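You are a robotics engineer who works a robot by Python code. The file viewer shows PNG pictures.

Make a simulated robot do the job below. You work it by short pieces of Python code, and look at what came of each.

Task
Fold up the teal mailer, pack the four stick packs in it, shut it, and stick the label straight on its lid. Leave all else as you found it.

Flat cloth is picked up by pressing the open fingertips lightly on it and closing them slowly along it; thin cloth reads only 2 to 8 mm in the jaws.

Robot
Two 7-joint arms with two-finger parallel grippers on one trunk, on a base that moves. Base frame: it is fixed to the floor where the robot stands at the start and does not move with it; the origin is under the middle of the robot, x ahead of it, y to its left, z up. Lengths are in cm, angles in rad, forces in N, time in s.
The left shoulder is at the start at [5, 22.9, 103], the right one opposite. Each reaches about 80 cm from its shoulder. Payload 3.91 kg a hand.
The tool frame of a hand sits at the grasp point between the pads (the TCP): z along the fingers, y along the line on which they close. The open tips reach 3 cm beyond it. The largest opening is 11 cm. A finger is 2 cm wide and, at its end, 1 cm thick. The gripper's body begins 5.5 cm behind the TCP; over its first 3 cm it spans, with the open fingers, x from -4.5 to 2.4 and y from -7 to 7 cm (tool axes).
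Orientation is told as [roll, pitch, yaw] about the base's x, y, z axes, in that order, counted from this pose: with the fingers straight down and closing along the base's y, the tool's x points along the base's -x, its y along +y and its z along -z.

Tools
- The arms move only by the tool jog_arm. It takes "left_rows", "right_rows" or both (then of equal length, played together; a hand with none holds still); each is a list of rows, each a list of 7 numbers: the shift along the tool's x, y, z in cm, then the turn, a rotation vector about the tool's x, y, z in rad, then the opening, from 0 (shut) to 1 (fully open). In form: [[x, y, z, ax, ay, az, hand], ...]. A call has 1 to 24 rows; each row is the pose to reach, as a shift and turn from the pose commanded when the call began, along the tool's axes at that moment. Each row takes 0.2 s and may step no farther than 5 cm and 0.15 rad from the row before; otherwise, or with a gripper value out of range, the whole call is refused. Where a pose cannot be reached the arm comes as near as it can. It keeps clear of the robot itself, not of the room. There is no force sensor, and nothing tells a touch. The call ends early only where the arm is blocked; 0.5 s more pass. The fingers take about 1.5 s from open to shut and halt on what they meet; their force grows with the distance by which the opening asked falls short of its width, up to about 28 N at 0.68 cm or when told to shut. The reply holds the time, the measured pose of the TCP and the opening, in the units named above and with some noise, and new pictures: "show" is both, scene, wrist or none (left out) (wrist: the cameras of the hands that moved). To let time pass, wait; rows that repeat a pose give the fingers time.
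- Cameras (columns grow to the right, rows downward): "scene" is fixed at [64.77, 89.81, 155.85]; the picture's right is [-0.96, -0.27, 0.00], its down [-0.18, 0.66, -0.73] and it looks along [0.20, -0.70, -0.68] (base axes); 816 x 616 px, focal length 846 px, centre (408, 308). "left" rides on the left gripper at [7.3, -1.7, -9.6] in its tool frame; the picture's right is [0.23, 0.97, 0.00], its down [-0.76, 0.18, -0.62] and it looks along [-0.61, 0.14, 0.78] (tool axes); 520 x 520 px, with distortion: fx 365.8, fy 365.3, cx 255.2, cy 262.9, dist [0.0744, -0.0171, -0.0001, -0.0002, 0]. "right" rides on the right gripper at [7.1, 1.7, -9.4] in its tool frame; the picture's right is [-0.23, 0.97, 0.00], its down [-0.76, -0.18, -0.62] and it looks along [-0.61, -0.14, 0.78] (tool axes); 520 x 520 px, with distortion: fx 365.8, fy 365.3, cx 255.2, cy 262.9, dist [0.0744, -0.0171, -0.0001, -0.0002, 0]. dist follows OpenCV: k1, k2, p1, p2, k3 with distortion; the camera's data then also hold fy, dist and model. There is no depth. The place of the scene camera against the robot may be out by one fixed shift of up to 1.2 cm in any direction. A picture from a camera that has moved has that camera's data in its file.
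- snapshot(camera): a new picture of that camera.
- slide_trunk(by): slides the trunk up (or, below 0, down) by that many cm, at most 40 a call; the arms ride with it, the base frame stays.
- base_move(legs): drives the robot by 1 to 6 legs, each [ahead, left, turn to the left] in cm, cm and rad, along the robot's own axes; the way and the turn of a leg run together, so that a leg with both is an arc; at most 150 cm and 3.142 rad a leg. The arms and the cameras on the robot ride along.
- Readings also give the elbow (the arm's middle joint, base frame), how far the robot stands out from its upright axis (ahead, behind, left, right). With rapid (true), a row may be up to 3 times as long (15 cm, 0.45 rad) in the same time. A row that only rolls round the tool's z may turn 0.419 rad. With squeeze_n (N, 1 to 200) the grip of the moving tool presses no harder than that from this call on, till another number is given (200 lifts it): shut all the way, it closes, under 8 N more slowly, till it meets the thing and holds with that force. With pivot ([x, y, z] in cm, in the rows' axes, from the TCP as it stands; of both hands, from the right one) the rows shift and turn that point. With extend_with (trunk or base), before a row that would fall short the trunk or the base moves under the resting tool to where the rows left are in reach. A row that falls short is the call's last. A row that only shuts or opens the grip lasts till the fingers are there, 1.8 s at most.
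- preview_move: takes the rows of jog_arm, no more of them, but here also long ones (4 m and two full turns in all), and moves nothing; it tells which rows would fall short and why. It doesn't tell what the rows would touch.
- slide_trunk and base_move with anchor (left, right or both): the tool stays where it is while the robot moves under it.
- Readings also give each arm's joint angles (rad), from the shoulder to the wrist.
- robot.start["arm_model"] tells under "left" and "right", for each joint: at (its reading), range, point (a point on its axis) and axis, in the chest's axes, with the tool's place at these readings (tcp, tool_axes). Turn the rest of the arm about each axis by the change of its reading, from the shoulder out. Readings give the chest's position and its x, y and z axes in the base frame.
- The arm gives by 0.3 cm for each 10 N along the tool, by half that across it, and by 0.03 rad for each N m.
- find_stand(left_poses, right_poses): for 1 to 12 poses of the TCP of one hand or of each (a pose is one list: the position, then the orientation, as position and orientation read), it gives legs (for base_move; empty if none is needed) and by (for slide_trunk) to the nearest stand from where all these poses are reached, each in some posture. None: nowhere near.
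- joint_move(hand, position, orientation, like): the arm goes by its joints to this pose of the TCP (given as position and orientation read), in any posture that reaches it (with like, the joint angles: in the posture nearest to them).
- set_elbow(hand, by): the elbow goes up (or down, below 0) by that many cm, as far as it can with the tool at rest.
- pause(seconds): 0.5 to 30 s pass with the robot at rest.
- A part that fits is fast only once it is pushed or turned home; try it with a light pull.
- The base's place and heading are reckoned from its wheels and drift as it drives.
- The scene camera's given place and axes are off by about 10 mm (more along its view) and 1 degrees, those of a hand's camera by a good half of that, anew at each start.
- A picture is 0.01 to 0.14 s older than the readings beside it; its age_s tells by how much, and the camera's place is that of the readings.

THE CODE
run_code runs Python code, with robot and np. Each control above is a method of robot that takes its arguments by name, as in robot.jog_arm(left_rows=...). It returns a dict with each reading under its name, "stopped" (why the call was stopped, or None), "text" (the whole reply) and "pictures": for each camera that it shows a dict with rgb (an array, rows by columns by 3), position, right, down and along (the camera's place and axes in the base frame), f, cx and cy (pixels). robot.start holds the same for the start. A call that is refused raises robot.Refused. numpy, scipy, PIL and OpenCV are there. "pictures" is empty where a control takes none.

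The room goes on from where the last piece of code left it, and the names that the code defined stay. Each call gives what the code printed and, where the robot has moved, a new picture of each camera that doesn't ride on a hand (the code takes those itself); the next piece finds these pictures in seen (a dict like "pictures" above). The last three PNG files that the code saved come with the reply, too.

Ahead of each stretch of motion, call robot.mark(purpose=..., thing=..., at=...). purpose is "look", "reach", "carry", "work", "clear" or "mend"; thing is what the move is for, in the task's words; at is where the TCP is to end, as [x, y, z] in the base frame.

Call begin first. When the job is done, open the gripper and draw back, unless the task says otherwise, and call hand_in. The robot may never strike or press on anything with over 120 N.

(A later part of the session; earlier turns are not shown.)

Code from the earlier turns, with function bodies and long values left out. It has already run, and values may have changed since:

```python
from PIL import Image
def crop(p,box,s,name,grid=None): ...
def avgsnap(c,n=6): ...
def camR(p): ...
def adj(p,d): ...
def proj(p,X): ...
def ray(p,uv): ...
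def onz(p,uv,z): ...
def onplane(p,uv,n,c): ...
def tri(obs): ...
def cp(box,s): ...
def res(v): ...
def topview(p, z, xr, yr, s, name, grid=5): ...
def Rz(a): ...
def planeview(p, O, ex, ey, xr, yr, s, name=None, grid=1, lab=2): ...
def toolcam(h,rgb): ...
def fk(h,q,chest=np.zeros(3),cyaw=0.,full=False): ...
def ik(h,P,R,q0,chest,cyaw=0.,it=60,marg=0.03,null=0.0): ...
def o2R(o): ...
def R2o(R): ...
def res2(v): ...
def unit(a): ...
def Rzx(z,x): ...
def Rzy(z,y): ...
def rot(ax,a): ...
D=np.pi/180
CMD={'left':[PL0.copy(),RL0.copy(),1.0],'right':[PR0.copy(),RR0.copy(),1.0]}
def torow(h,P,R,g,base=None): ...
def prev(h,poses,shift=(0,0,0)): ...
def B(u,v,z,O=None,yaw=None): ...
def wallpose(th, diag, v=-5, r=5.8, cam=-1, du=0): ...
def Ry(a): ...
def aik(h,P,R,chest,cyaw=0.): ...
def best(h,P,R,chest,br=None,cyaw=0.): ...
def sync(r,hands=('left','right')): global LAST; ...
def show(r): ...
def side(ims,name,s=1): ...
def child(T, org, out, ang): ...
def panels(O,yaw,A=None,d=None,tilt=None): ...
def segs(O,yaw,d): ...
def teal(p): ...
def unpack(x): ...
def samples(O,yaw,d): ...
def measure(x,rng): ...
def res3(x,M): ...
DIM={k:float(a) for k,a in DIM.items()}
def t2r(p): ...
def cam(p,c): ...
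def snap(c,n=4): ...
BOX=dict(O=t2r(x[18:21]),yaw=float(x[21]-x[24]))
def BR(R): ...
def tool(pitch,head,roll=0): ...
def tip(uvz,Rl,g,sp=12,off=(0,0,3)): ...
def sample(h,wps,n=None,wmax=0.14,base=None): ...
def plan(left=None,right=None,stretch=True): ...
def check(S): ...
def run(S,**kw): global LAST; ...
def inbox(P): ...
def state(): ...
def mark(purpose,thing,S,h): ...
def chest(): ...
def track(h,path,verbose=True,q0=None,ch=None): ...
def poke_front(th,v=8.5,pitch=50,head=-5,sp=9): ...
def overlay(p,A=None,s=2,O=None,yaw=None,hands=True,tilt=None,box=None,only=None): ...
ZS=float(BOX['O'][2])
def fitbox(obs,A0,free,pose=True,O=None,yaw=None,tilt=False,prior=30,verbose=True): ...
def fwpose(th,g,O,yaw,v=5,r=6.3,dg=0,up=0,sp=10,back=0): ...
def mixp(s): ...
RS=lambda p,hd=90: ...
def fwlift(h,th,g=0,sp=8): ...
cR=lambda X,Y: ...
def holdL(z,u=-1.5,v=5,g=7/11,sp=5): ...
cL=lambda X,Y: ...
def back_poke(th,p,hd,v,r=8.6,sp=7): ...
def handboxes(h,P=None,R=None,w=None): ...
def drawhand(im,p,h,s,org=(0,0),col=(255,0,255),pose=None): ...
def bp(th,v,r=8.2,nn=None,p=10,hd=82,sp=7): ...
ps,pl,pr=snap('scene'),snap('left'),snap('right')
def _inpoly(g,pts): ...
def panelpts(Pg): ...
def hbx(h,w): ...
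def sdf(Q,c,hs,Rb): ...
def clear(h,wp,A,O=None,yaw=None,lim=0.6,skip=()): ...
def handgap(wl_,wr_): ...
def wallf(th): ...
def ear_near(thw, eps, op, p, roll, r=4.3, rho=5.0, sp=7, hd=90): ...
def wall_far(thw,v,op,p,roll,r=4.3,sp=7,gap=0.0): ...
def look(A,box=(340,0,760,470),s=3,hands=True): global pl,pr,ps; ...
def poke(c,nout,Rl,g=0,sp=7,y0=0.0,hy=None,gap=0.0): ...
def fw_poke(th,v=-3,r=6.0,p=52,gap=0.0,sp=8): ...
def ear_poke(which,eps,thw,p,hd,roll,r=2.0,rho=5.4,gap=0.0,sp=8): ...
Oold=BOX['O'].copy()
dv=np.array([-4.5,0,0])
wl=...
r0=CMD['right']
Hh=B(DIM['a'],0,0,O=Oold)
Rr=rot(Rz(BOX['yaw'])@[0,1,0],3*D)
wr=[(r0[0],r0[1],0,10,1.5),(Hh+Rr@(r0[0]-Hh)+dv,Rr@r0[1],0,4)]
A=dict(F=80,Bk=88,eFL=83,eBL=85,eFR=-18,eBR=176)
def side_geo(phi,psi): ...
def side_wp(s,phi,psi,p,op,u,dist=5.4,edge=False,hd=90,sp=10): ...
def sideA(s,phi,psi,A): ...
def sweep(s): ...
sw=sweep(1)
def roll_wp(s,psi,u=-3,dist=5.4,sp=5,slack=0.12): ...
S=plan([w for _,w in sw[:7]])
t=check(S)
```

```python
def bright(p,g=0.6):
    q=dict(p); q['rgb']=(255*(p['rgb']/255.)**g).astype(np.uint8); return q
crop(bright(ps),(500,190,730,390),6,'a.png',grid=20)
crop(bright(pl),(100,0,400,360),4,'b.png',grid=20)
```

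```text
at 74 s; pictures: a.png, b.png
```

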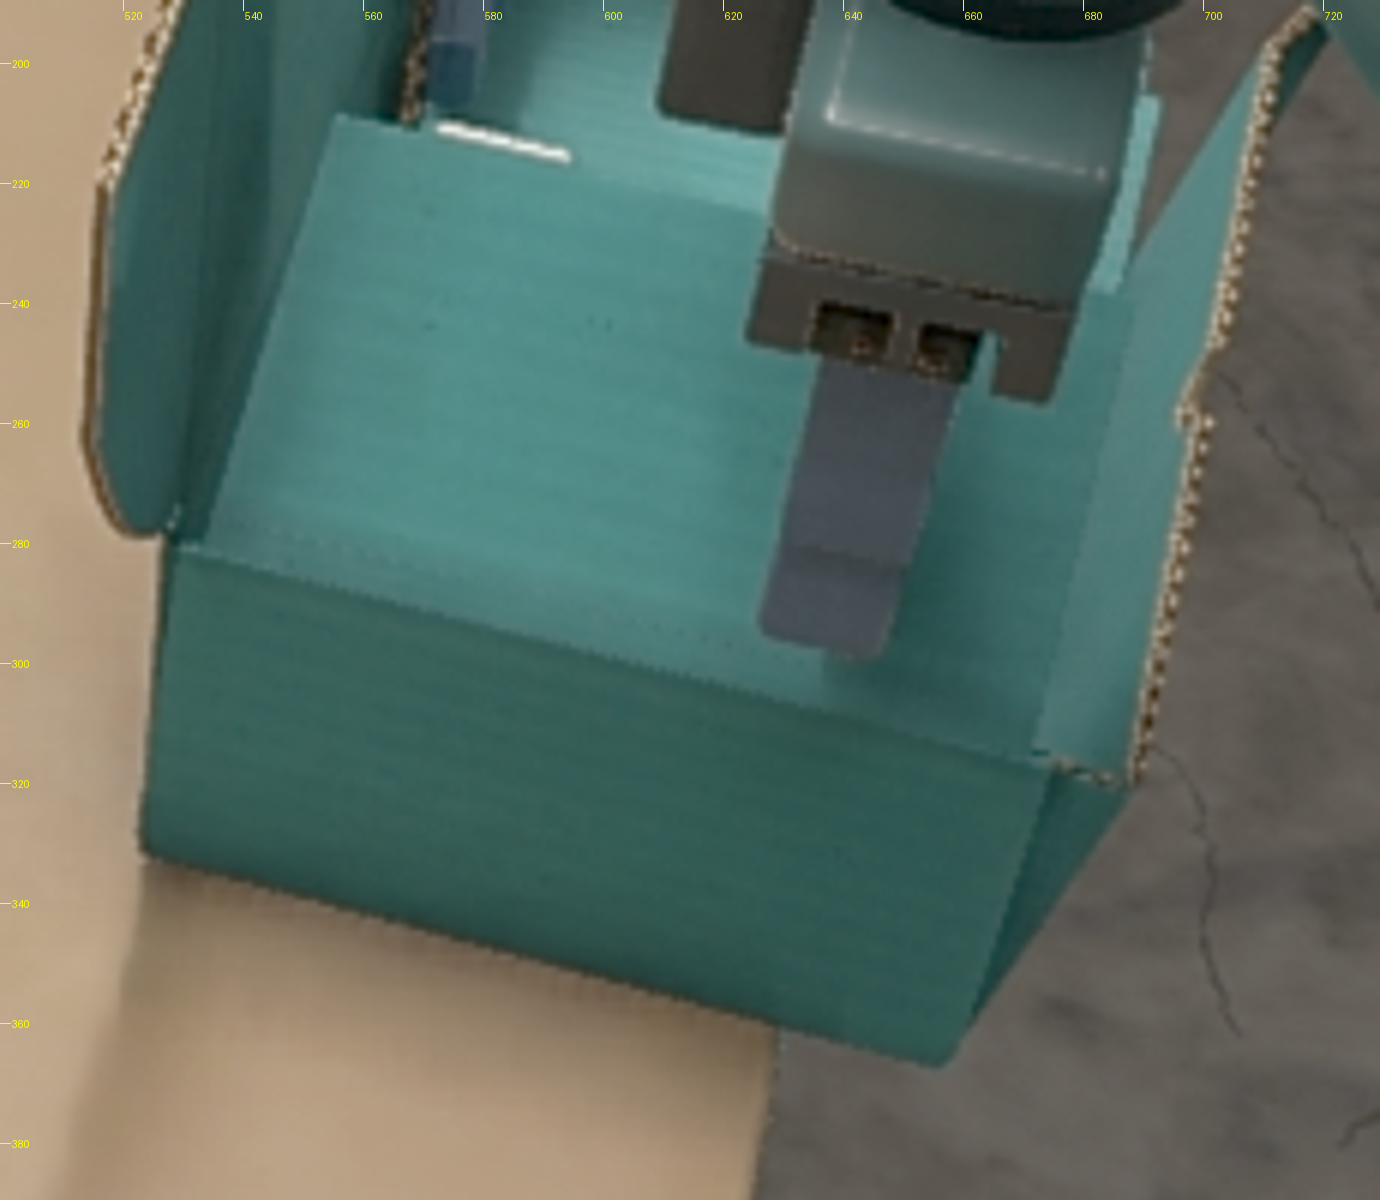

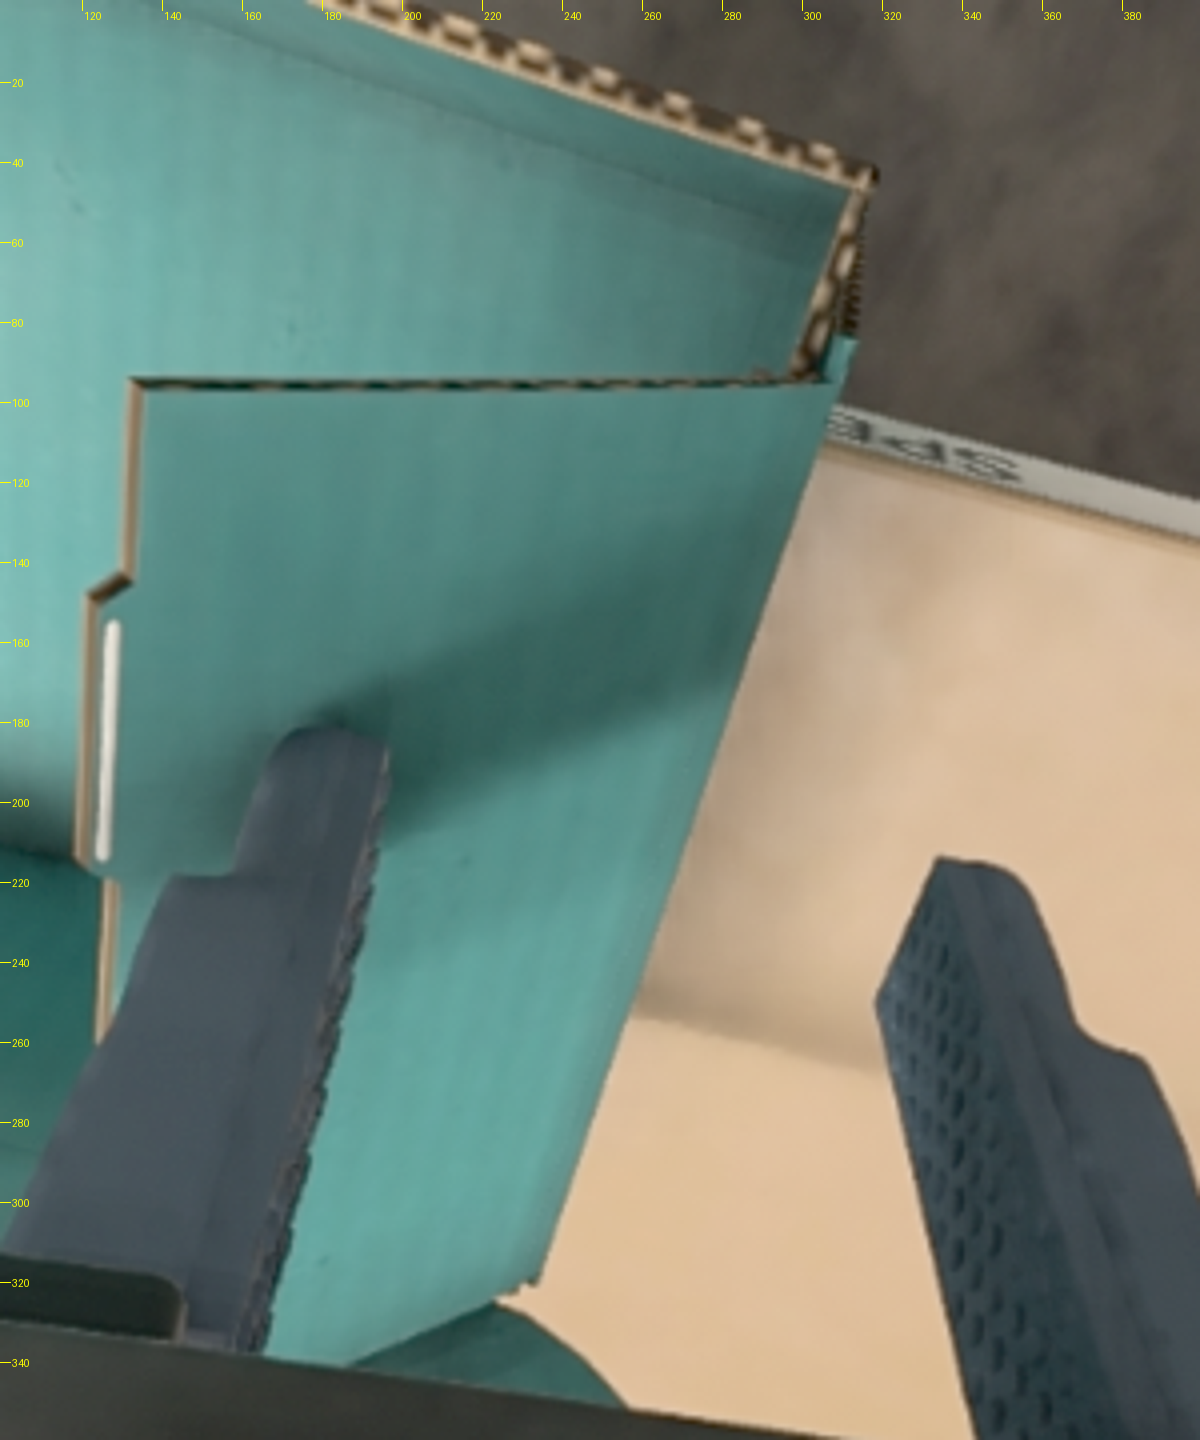

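```python
c6=cp((500,190),6); c4=cp((100,0),4)
ob=[(ps,'oL',(0,-7.8,-0.28),c6(143,850)),(ps,'oL',(0,7.8,-0.28),c6(944,1066)),(ps,'oL',(7.78,7.8,-0.28),c6(1055,770)),(ps,'iL',(7.5,-7.07,-0.28),c6(337,115)),(ps,'iR',1,c6(1157,97)) ,(ps,'F',1,c6(1132,775)),
    (pl,'iL',(7.5,7.07,-0.28),c4(145,391)),(pl,'oL',(7.78,7.8,-0.28),c4(858,340)),(pl,'oL',(7.78,-7.8,-0.28),c4(540,1283)),(pl,'F',1,c4(858,190)),(pr,'fl',(-4.1,-11.45),cR(930,554))]
ob[4]=(ps,'oR',1,c6(1157,97))
A=sideA(1,89,45,A); A['F']=77
o,y,A1,tl=fitbox(ob,A,['F','oL','sL','iL'],tilt=True)
o,y,A1,tl=fitbox(ob,A,['F','oL','sL','iL'],tilt=False)
W,T,_=panels(o,y,A1); 
for k,i in (('oL',(7.78,3,-0.28)),('oL',(0,3,-0.28))): print(inbox(T[k][0]@np.array(i)+T[k][1]))
```

```text
O [61.11  9.14 86.57] yaw -0.060 {'F': 79.9, 'oL': 90.6, 'sL': -9.6, 'iL': 53.2} tilt [ 0.3 -1.6] res [0.8 3.2 2.5 2.7 1.5 2.3 0.2 1.  8.6 0.6 3.5]
O [60.94  9.12 86.24] yaw -0.060 {'F': 79.7, 'oL': 91.0, 'sL': -26.7, 'iL': 74.2} tilt [ 0. -0.] res [4.3 5.1 2.1 6.3 0.5 2.8 0.7 2.3 2.7 0.5 6.1]
[-2.662 12.517  7.784]
[-2.66  12.656  0.005]
at 74 s; pictures: none, as the robot has not moved
```

```python
BOX['O']=np.array([61.1,9.14,ZS]); BOX['yaw']=-0.06
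wl=[side_wp(1,90,62,87,6.4,-3,sp=6),side_wp(1,90,78,90,6.5,-3,sp=6),roll_wp(1,95,slack=0.35),roll_wp(1,120,slack=0.2),roll_wp(1,140,slack=0.1),roll_wp(1,158,slack=0.05,sp=3)]
S=plan(wl); t=check(S); assert 'every row' in t
mark('work','teal mailer: roll the left inner wall over',S,'left'); run(S)
A=sideA(1,90,158,dict(A,F=82,eFL=90,eBL=90))
look(A,box=(460,60,760,400),s=4)
```

```text
11 rows; every row is in reach
left tip(box) [-2.75 10.6   4.49] err [ 0.21 -0.14  1.44] [-0.018 -0.01  -0.013] w 3.81 q [ 1.56  0.66 -1.85  1.93  1.46 -1.29  1.21]
right tip(box) [ 7.18 -8.64  4.4 ] err [ 0.17 -0.04  0.08] [-0.004 -0.003 -0.005] w 0.64 q [ 0.81  0.64 -1.18  1.14 -0.5   1.11 -1.82]
t 77.0 chest [18.09, 6.96, 121.47]
at 77 s; pictures: scene, a.png, b.png
```

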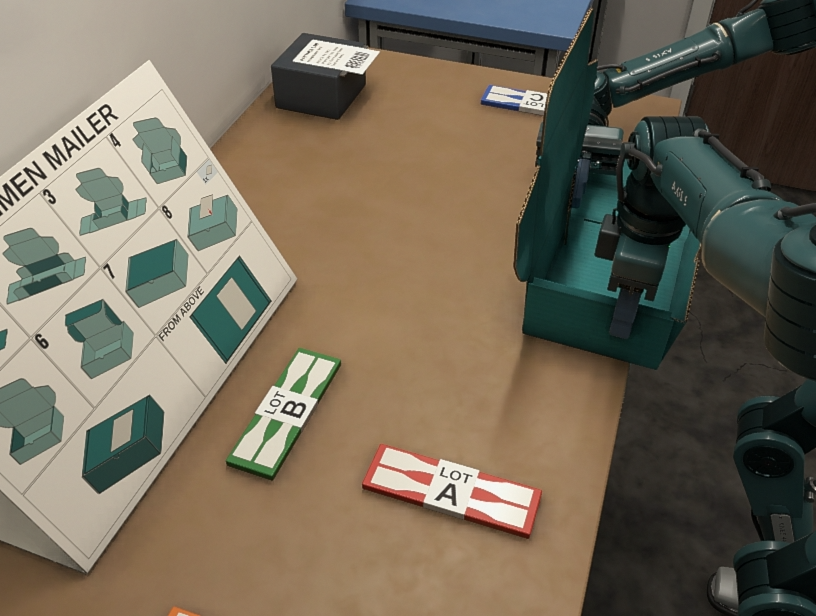

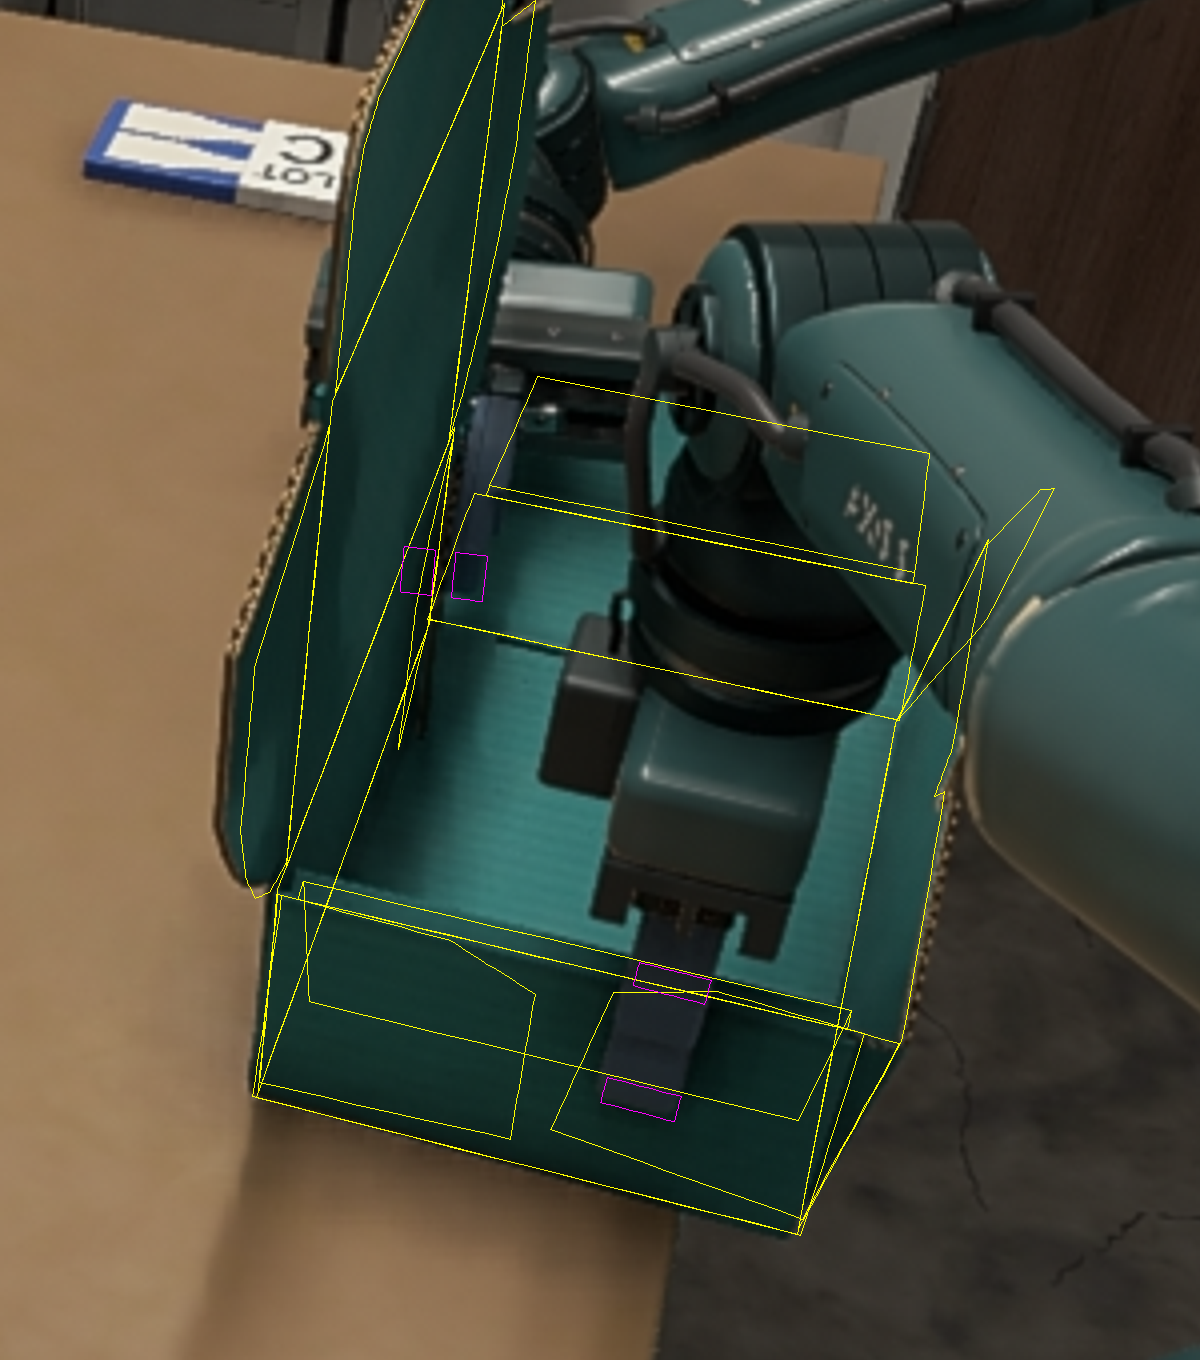

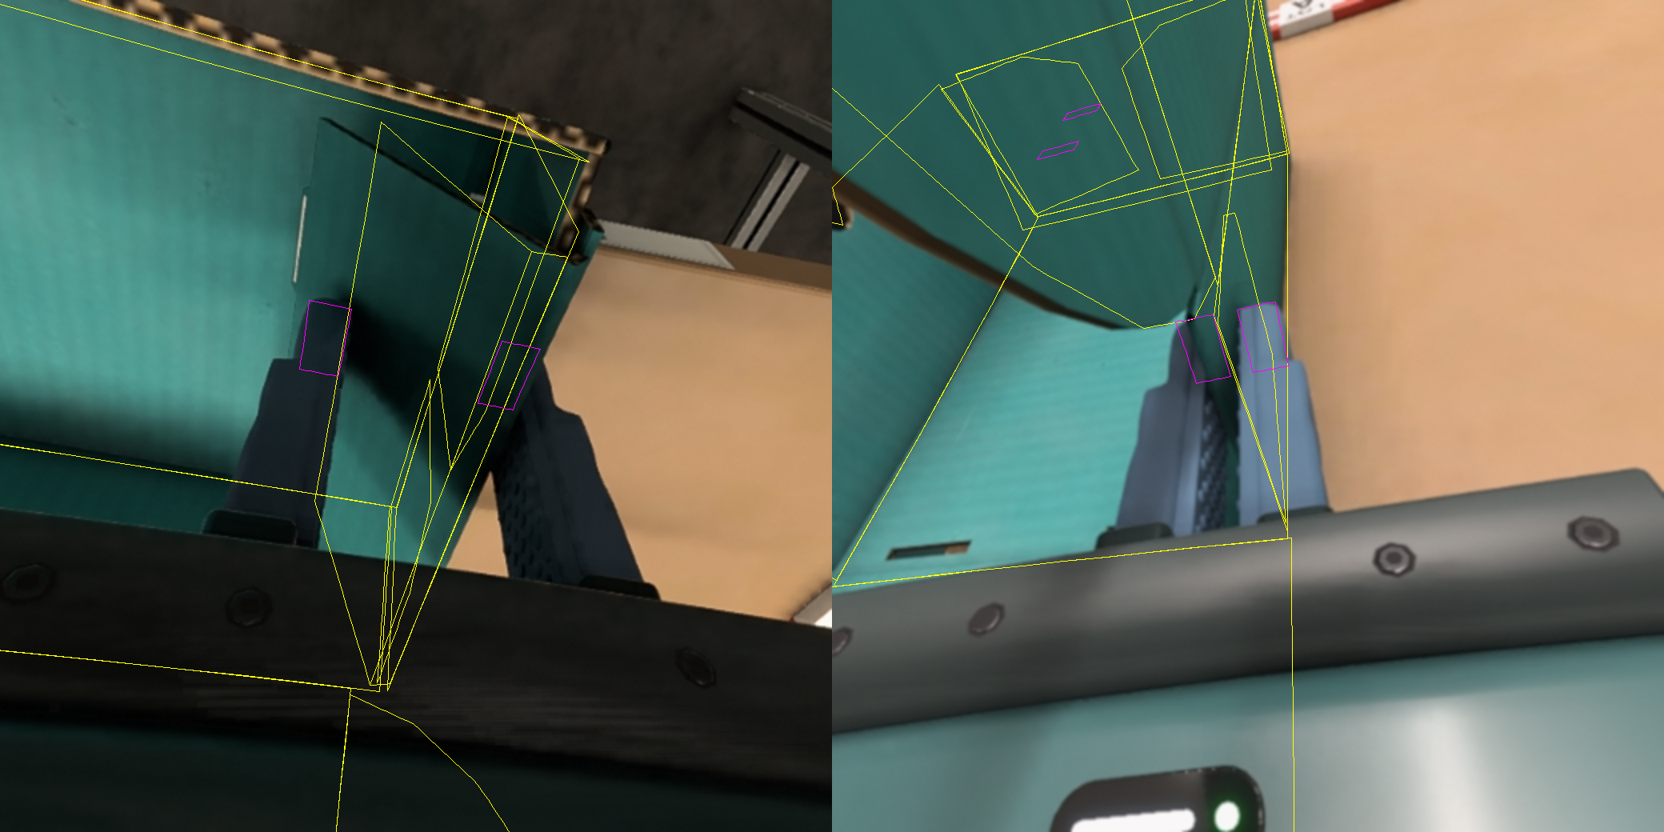

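```python
crop(bright(pl,0.5),(180,40,400,260),6.5,'a.png',grid=20)
crop(bright(ps,0.55),(505,250,710,380),7,'b.png',grid=20)
```

```text
at 77 s; pictures: a.png, b.png
```

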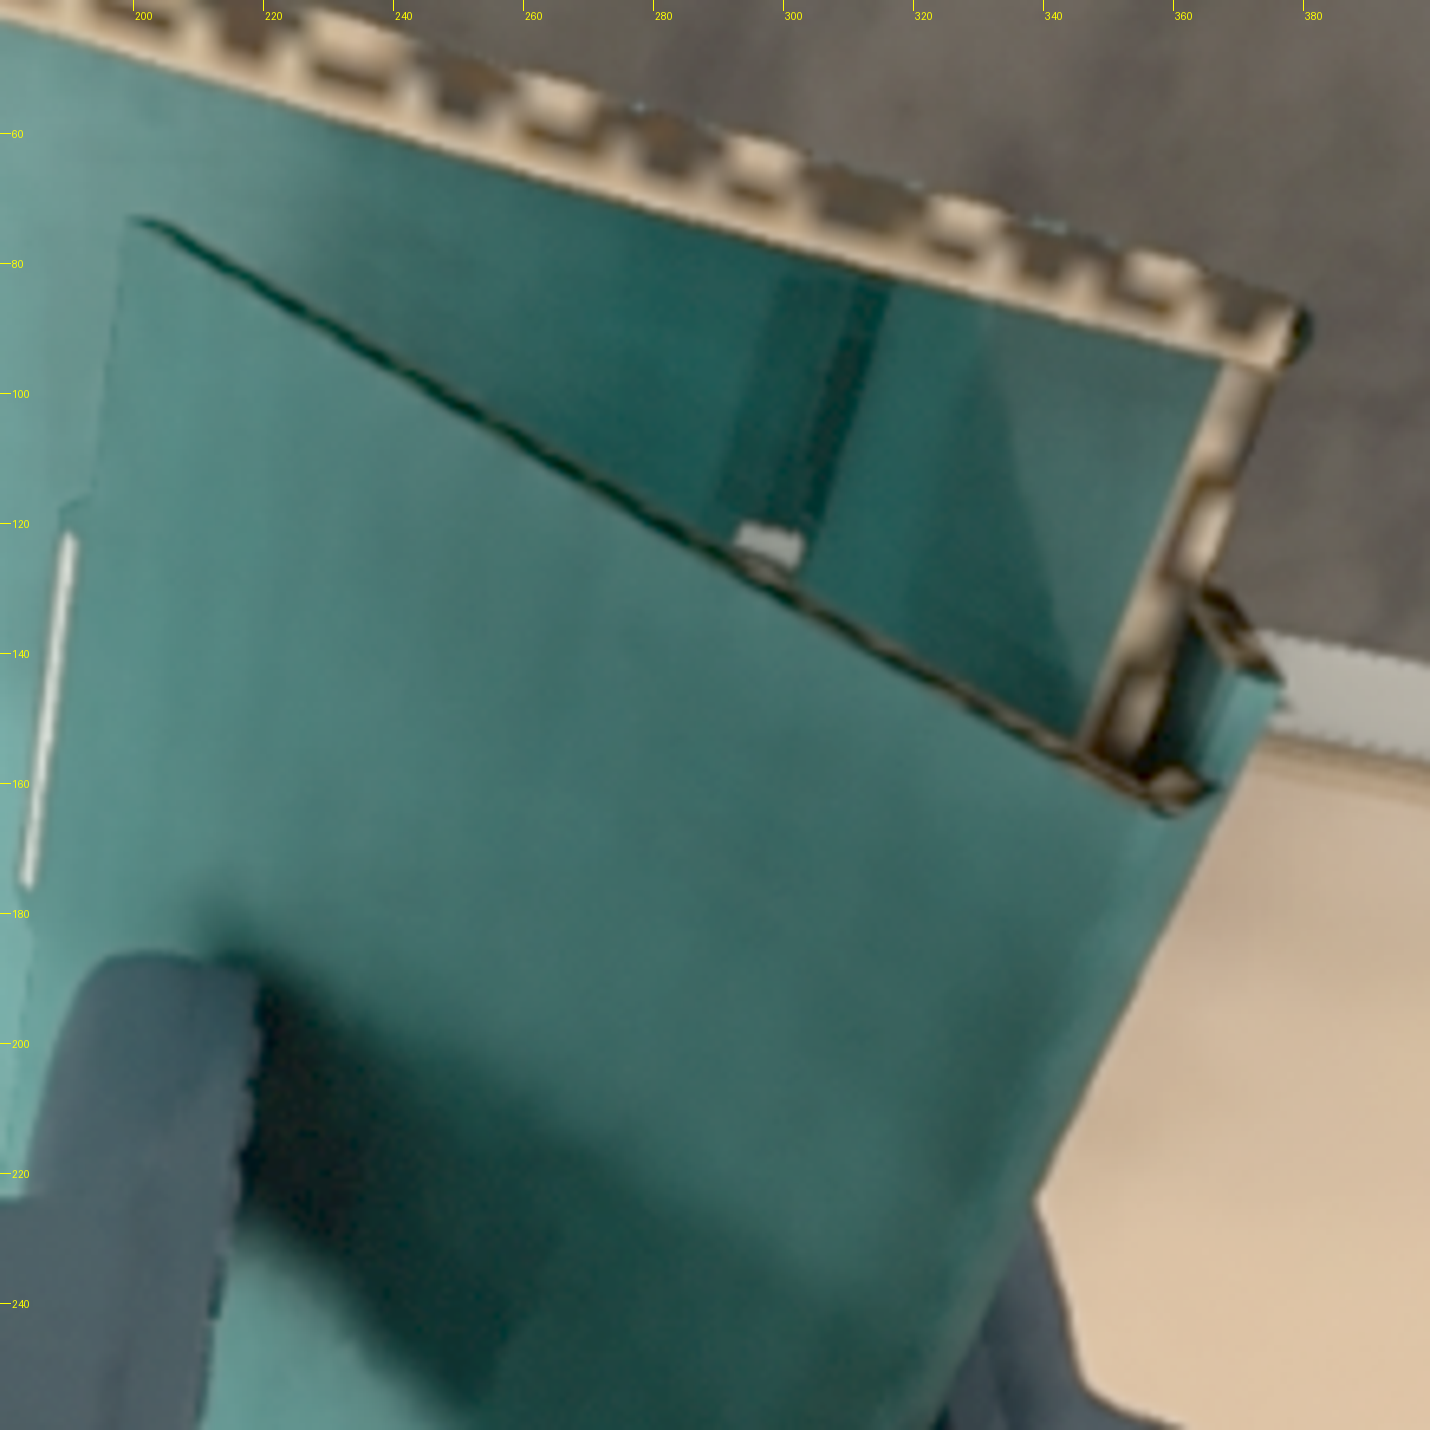

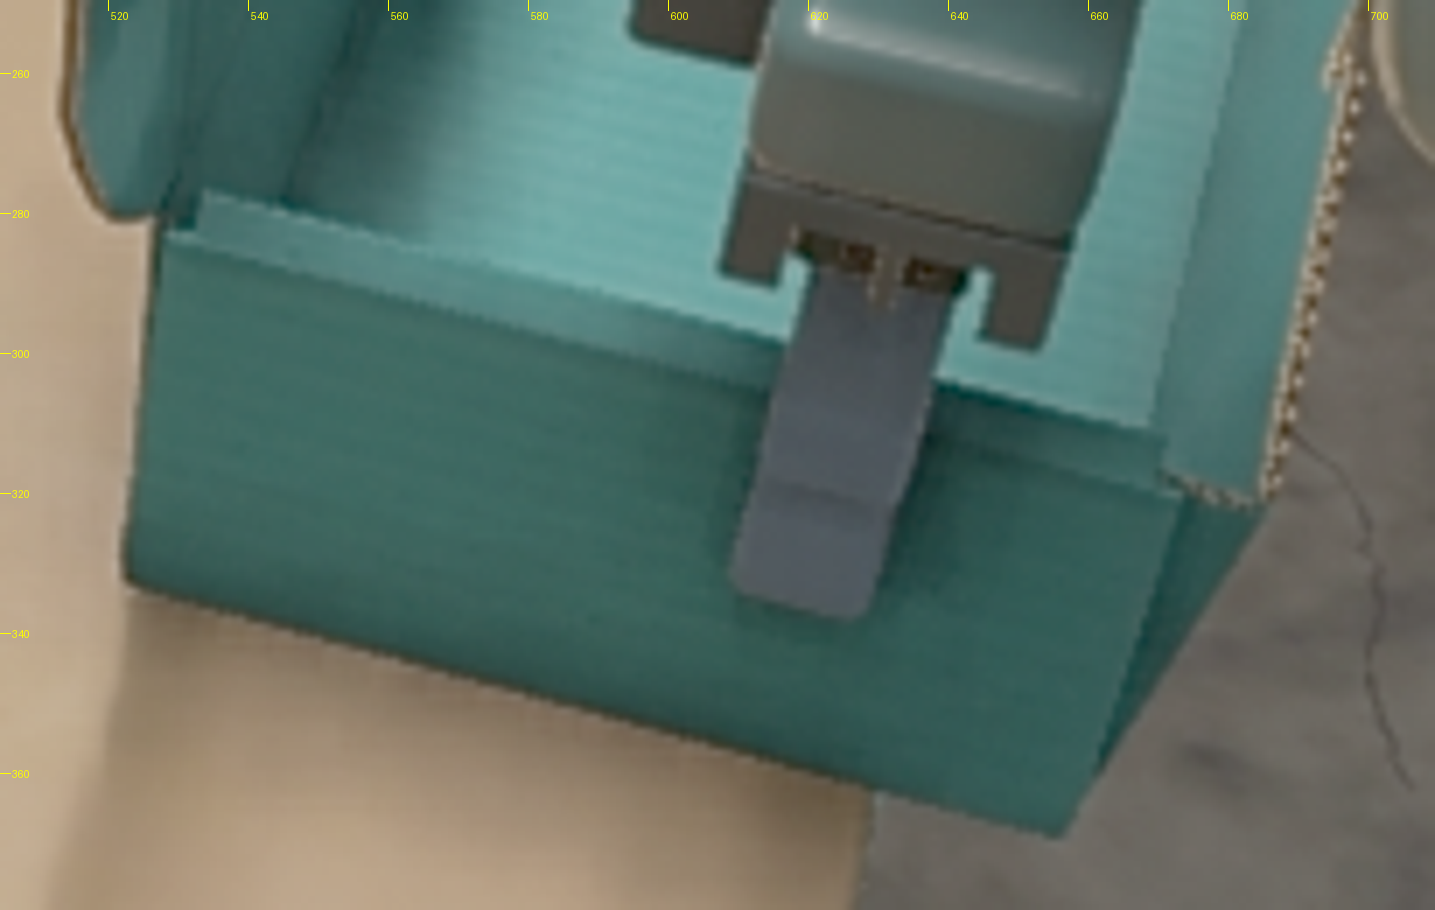

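```python
def lowgrip(s,p,u,z,op,vo=12.5,sp=6):
    # tool pointing +u at pitch p; (u,z) is the lower tip corner; vo is the outer pad
    return tip((u,s*(vo-op/2),z),tool(p,0,0),op/11,sp,off=(1,0,3.05))
def palmgrip(s,p,op,uu=-8.0,zz=7.75,vo=12.5,sp=4,x=1.9):
    return tip((uu,s*(vo-op/2),zz),tool(p,0,0),op/11,sp,off=(x,0,-5.5))
wl=[lowgrip(1,90,-3.85,4.9,4.2,sp=4),lowgrip(1,80,-3.8,5.8,5.0),lowgrip(1,55,-3.3,5.8,5.0),lowgrip(1,35,-2.7,5.8,5.0),lowgrip(1,19.5,-2.0,5.8,5.0)]
A=sideA(1,90,125,dict(A,F=78))
for wp in wl+[palmgrip(1,19.5,5,uu=-9.6,zz=7.6)]: print(inbox(wp[0]+3*wp[1][:,2]).round(1),clear('left',wp,A))
for p_,op,psi in ((19.5,5,125),(28,4.6,138),(36,3.4,156),(42,1.3,180)):
    wp=palmgrip(1,p_,op); print(p_,inbox(wp[0]+wp[1]@np.array([1,0,3])).round(1),clear('left',wp,sideA(1,90,psi,dict(A,F=90))))
S=plan(wl+[palmgrip(1,19.5,5),palmgrip(1,42,1.3)]); check(S); track('left',S['left']);
```

```text
[-2.8 10.4  5. ] tip+/eFL 0.5, fin+/eFL 0.5, tip+/oL 0.1, fin+/oL 0.1, tip+/sL 0.3, fin+/sL 0.2, tip-/iL -0.6
[-2.8 10.   6. ] tip+/eFL 0.5, tip+/oL 0.1, tip+/sL 0.2, tip-/iL 0.2
[-2.5 10.   6.4] tip+/eFL 0.5, fin+/eFL 0.5, tip+/oL 0.1, fin+/oL 0.3, tip+/sL 0.2, fin+/sL 0.3, tip-/iL 0.2
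[-2.2 10.   6.6] tip+/eFL 0.5, fin+/eFL 0.5, tip+/oL 0.1, fin+/oL 0.1, tip+/sL 0.2, fin+/sL 0.2, tip-/iL 0.2
[-1.7 10.   6.8] tip+/eFL 0.5, fin+/eFL 0.5, tip+/oL 0.1, fin+/oL 0.1, tip+/sL 0.2, fin+/sL 0.2, tip-/iL 0.2
[-1.  10.   6.6] rail/F 0.0, tip+/eFL 0.5, fin+/eFL 0.5, rail/eFL 0.3, tip+/oL 0.1, fin+/oL 0.1, tip+/sL 0.2, fin+/sL 0.2, tip-/iL 0.1
19.5 [ 0.3 10.   5.8] rail/F 0.0, tip+/eFL 0.5, fin+/eFL 0.5, rail/eFL 0.2, tip+/eBL 0.5, tip+/oL 0.1, fin+/oL 0.1, rail/oL 0.0, tip+/sL 0.2, fin+/sL 0.2, rail/sL 0.3, tip-/iL 0.1, rail/iL 0.3
28 [-0.1 10.2  4.6] rail/F 0.0, tip+/eFL 0.5, fin+/eFL 0.5, rail/eFL 0.2, tip+/eBL 0.5, tip+/oL 0.1, fin+/oL 0.1, rail/oL 0.0, tip+/sL 0.3, fin+/sL 0.2, rail/sL 0.2, tip-/iL 0.1, rail/iL 0.3
36 [-0.6 10.8  3.5] rail/F 0.0, tip+/eFL 0.5, fin+/eFL 0.5, rail/eFL 0.2, tip+/eBL 0.5, tip+/oL 0.1, fin+/oL 0.1, rail/oL 0.0, fin+/sL 0.3, rail/sL 0.2, tip-/iL 0.1, rail/iL 0.2
42 [-1.1 11.8  2.7] rail/F 0.0, tip-/eFL 0.5, fin-/eFL 0.5, tip+/eFL 0.5, fin+/eFL 0.5, rail/eFL 0.2, tip+/eBL 0.6, tip+/oL 0.1, fin+/oL 0.1, rail/oL -0.0, fin-/sL 0.1, fin+/sL 0.3, rail/sL 0.2, tip-/iL -0.1, fin-/iL -0.1, rail/iL 0.3
18 rows; every row is in reach
left min margin 0.13 at row 9/18 [ 1.44  0.67 -2.12  2.39  0.14 -1.53  1.96] max step 0.23 end [ 1.39  0.74 -2.08  2.29  0.16 -1.36  1.88] psi 1.7
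at 77 s; pictures: scene
```

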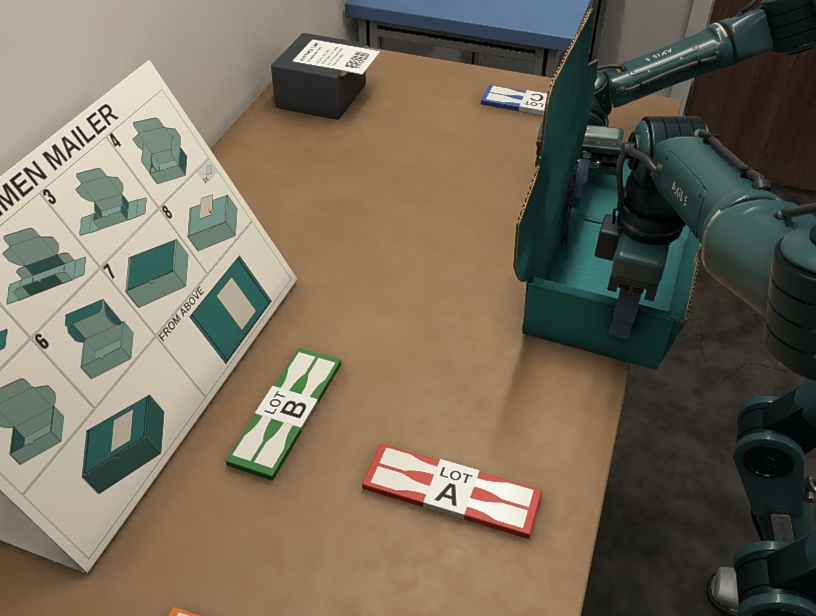

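```python
import inspect
state()
print(BOX, DIM)
```

```text
left tip(box) [-2.75 10.6   4.49] err [ 0.21 -0.14  1.44] [-0.018 -0.01  -0.013] w 3.81 q [ 1.56  0.66 -1.85  1.93  1.46 -1.29  1.21]
right tip(box) [ 7.18 -8.64  4.4 ] err [ 0.17 -0.04  0.08] [-0.004 -0.003 -0.005] w 0.64 q [ 0.81  0.64 -1.18  1.14 -0.5   1.11 -1.82]
t 77.0 chest [18.09, 6.96, 121.47]
{'O': array([61.1 ,  9.14, 86.24]), 'yaw': -0.06} {'a': 7.699373650428353, 'sh': 12.07, 'fw': 7.7007032900293755, 'fv': 11.85, 'eh': 11.75, 'el': 7.248097929143451, 'bw': 7.77975981849736, 'ld': 15.051333479050912, 'lv': 10.9, 'tk': 7.001427966359535, 'tv': 10.50281359400049, 'df': 6.85917088017792, 'ow': 7.78, 'sp': 0.65, 'iw': 7.501079449573935, 'oa': 7.8, 'i0': 7.367413493482688, 'i1': 7.071058679860691, 'e0': 0.3, 'e1': 7.511900853248409, 'e2': 7.1549564662568015, 'e2l': 4.8, 'e3': 5.891642916885056, 'd1': 6.75, 'd2': 11.875729355936866, 'd3': 14.334836614082468, 'sv': 11.45, 's0': 2.5, 's1': 5.7}
at 77 s; pictures: none, as the robot has not moved
```

```python
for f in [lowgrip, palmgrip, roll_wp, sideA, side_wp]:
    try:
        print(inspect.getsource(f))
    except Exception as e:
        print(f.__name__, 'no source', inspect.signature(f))
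A=dict(F=78,Bk=88,eFL=90,eBL=90,eBR=178,eFR=-18); A.update(sideA(1,137)) if isinstance(sideA(1,137),dict) else None
print(A)
look(A)
```

```text
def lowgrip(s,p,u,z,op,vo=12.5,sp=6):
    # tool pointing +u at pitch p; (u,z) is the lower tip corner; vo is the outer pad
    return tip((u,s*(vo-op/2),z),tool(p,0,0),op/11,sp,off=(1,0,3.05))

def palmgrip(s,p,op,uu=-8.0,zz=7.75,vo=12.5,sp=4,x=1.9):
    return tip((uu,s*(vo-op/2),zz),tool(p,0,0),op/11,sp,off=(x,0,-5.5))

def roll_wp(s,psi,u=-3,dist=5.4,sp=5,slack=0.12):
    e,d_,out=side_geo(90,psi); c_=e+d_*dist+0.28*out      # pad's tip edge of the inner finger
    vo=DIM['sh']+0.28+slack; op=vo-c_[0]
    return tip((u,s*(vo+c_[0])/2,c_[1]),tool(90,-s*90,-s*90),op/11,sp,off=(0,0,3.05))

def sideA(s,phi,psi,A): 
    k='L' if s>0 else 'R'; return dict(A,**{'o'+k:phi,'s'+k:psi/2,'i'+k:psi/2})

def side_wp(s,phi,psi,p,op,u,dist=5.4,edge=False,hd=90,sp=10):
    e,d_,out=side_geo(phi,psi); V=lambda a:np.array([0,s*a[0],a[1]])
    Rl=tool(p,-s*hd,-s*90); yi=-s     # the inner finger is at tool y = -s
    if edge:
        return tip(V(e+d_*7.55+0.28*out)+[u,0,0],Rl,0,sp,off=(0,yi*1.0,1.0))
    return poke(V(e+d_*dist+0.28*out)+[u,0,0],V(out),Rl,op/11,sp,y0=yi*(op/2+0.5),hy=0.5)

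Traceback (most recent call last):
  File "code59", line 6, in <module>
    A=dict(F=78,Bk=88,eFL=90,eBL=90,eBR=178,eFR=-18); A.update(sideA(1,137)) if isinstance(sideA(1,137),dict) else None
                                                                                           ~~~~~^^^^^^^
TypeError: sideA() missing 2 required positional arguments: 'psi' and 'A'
at 77 s; pictures: none, as the robot has not moved
```

```python
A=sideA(1,90,137,dict(F=78,Bk=88,eFL=90,eBL=90,eBR=178,eFR=-18))
look(A)
side([Image.fromarray(pl['rgb']),Image.fromarray(pr['rgb'])],'c.png',1.3)
```

```text
at 77 s; pictures: a.png, b.png, c.png
```

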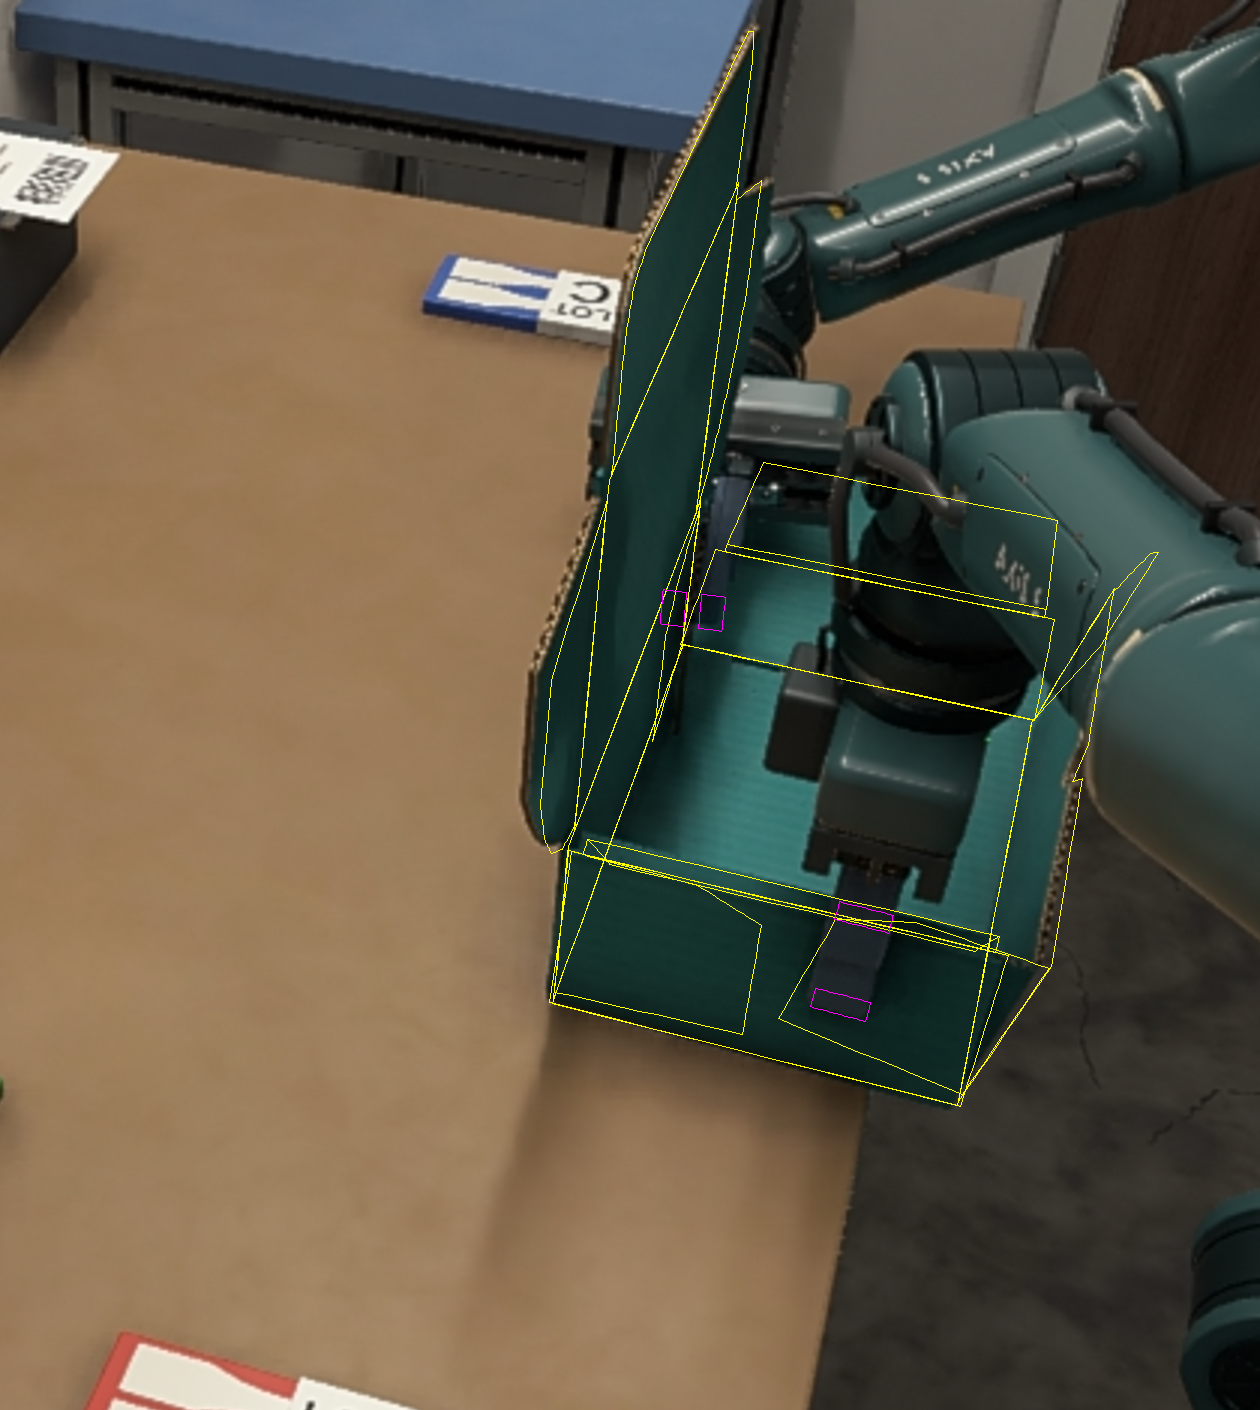

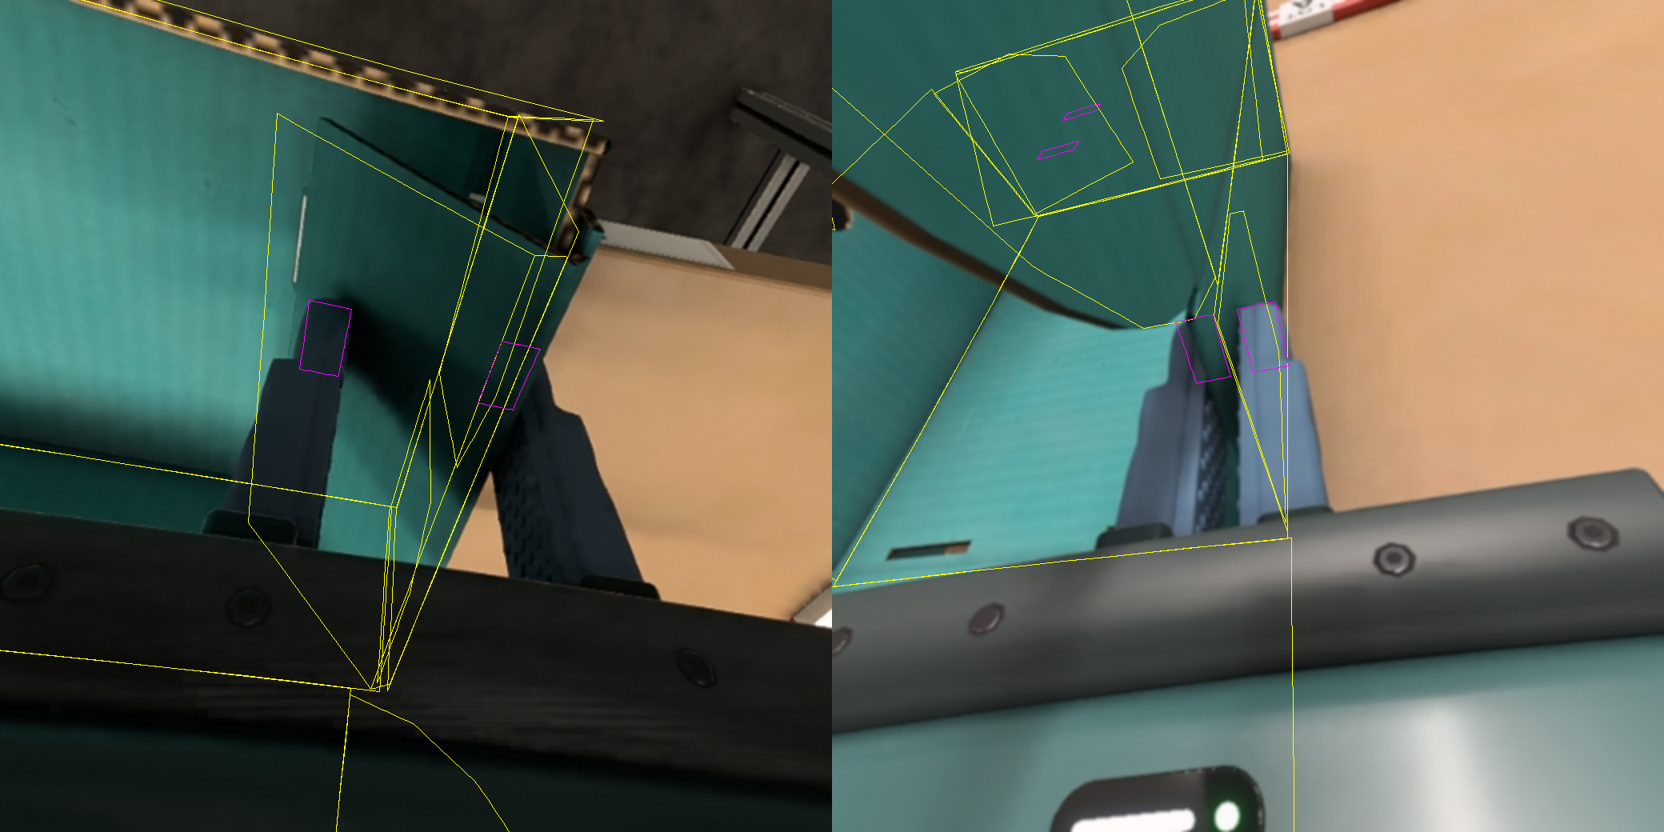

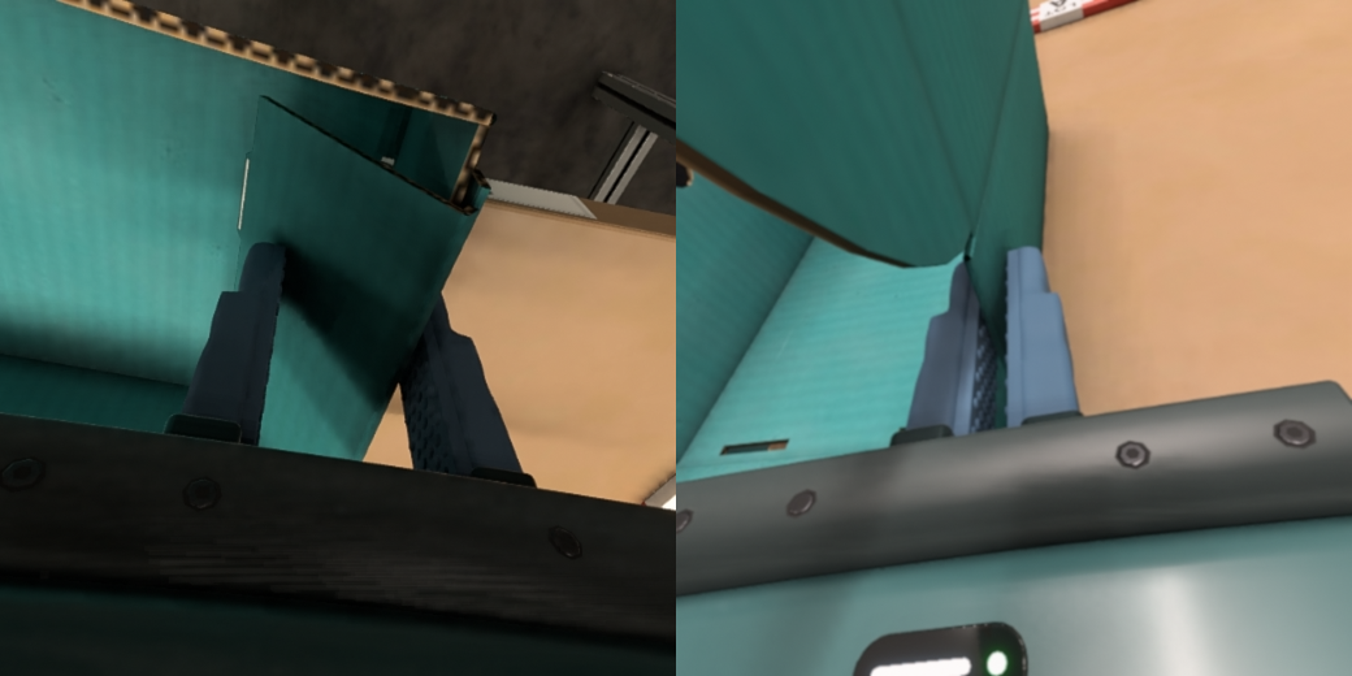

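```python
wl=[lowgrip(1,90,-3.85,4.9,4.2,sp=4), lowgrip(1,80,-3.8,5.8,5.0), lowgrip(1,55,-3.3,5.8,5.0), lowgrip(1,35,-2.7,5.8,5.0), lowgrip(1,19.5,-2.0,5.8,5.0)]
S=plan(left=wl); t=check(S); assert 'every row' in t
mark('mend','teal mailer: left inner wall',S,'left')
r=run(S)
A=sideA(1,90,125,dict(F=78,Bk=88,eFL=90,eBL=90,eBR=178,eFR=-18))
look(A)
```

```text
12 rows; every row is in reach
left tip(box) [-1.6  10.12  6.73] err [ 0.11  0.14 -0.04] [-0.005 -0.004 -0.006] w 5.02 q [ 1.24  0.64 -2.19  2.32 -0.38 -1.69  2.  ]
right tip(box) [ 7.21 -8.65  4.58] err [ 0.19 -0.06  0.24] [ 0.001 -0.002 -0.006] w 0.64 q [ 0.81  0.64 -1.18  1.15 -0.5   1.12 -1.81]
t 80.2 chest [18.2, 7.03, 121.39]
at 80 s; pictures: scene, a.png, b.png
```

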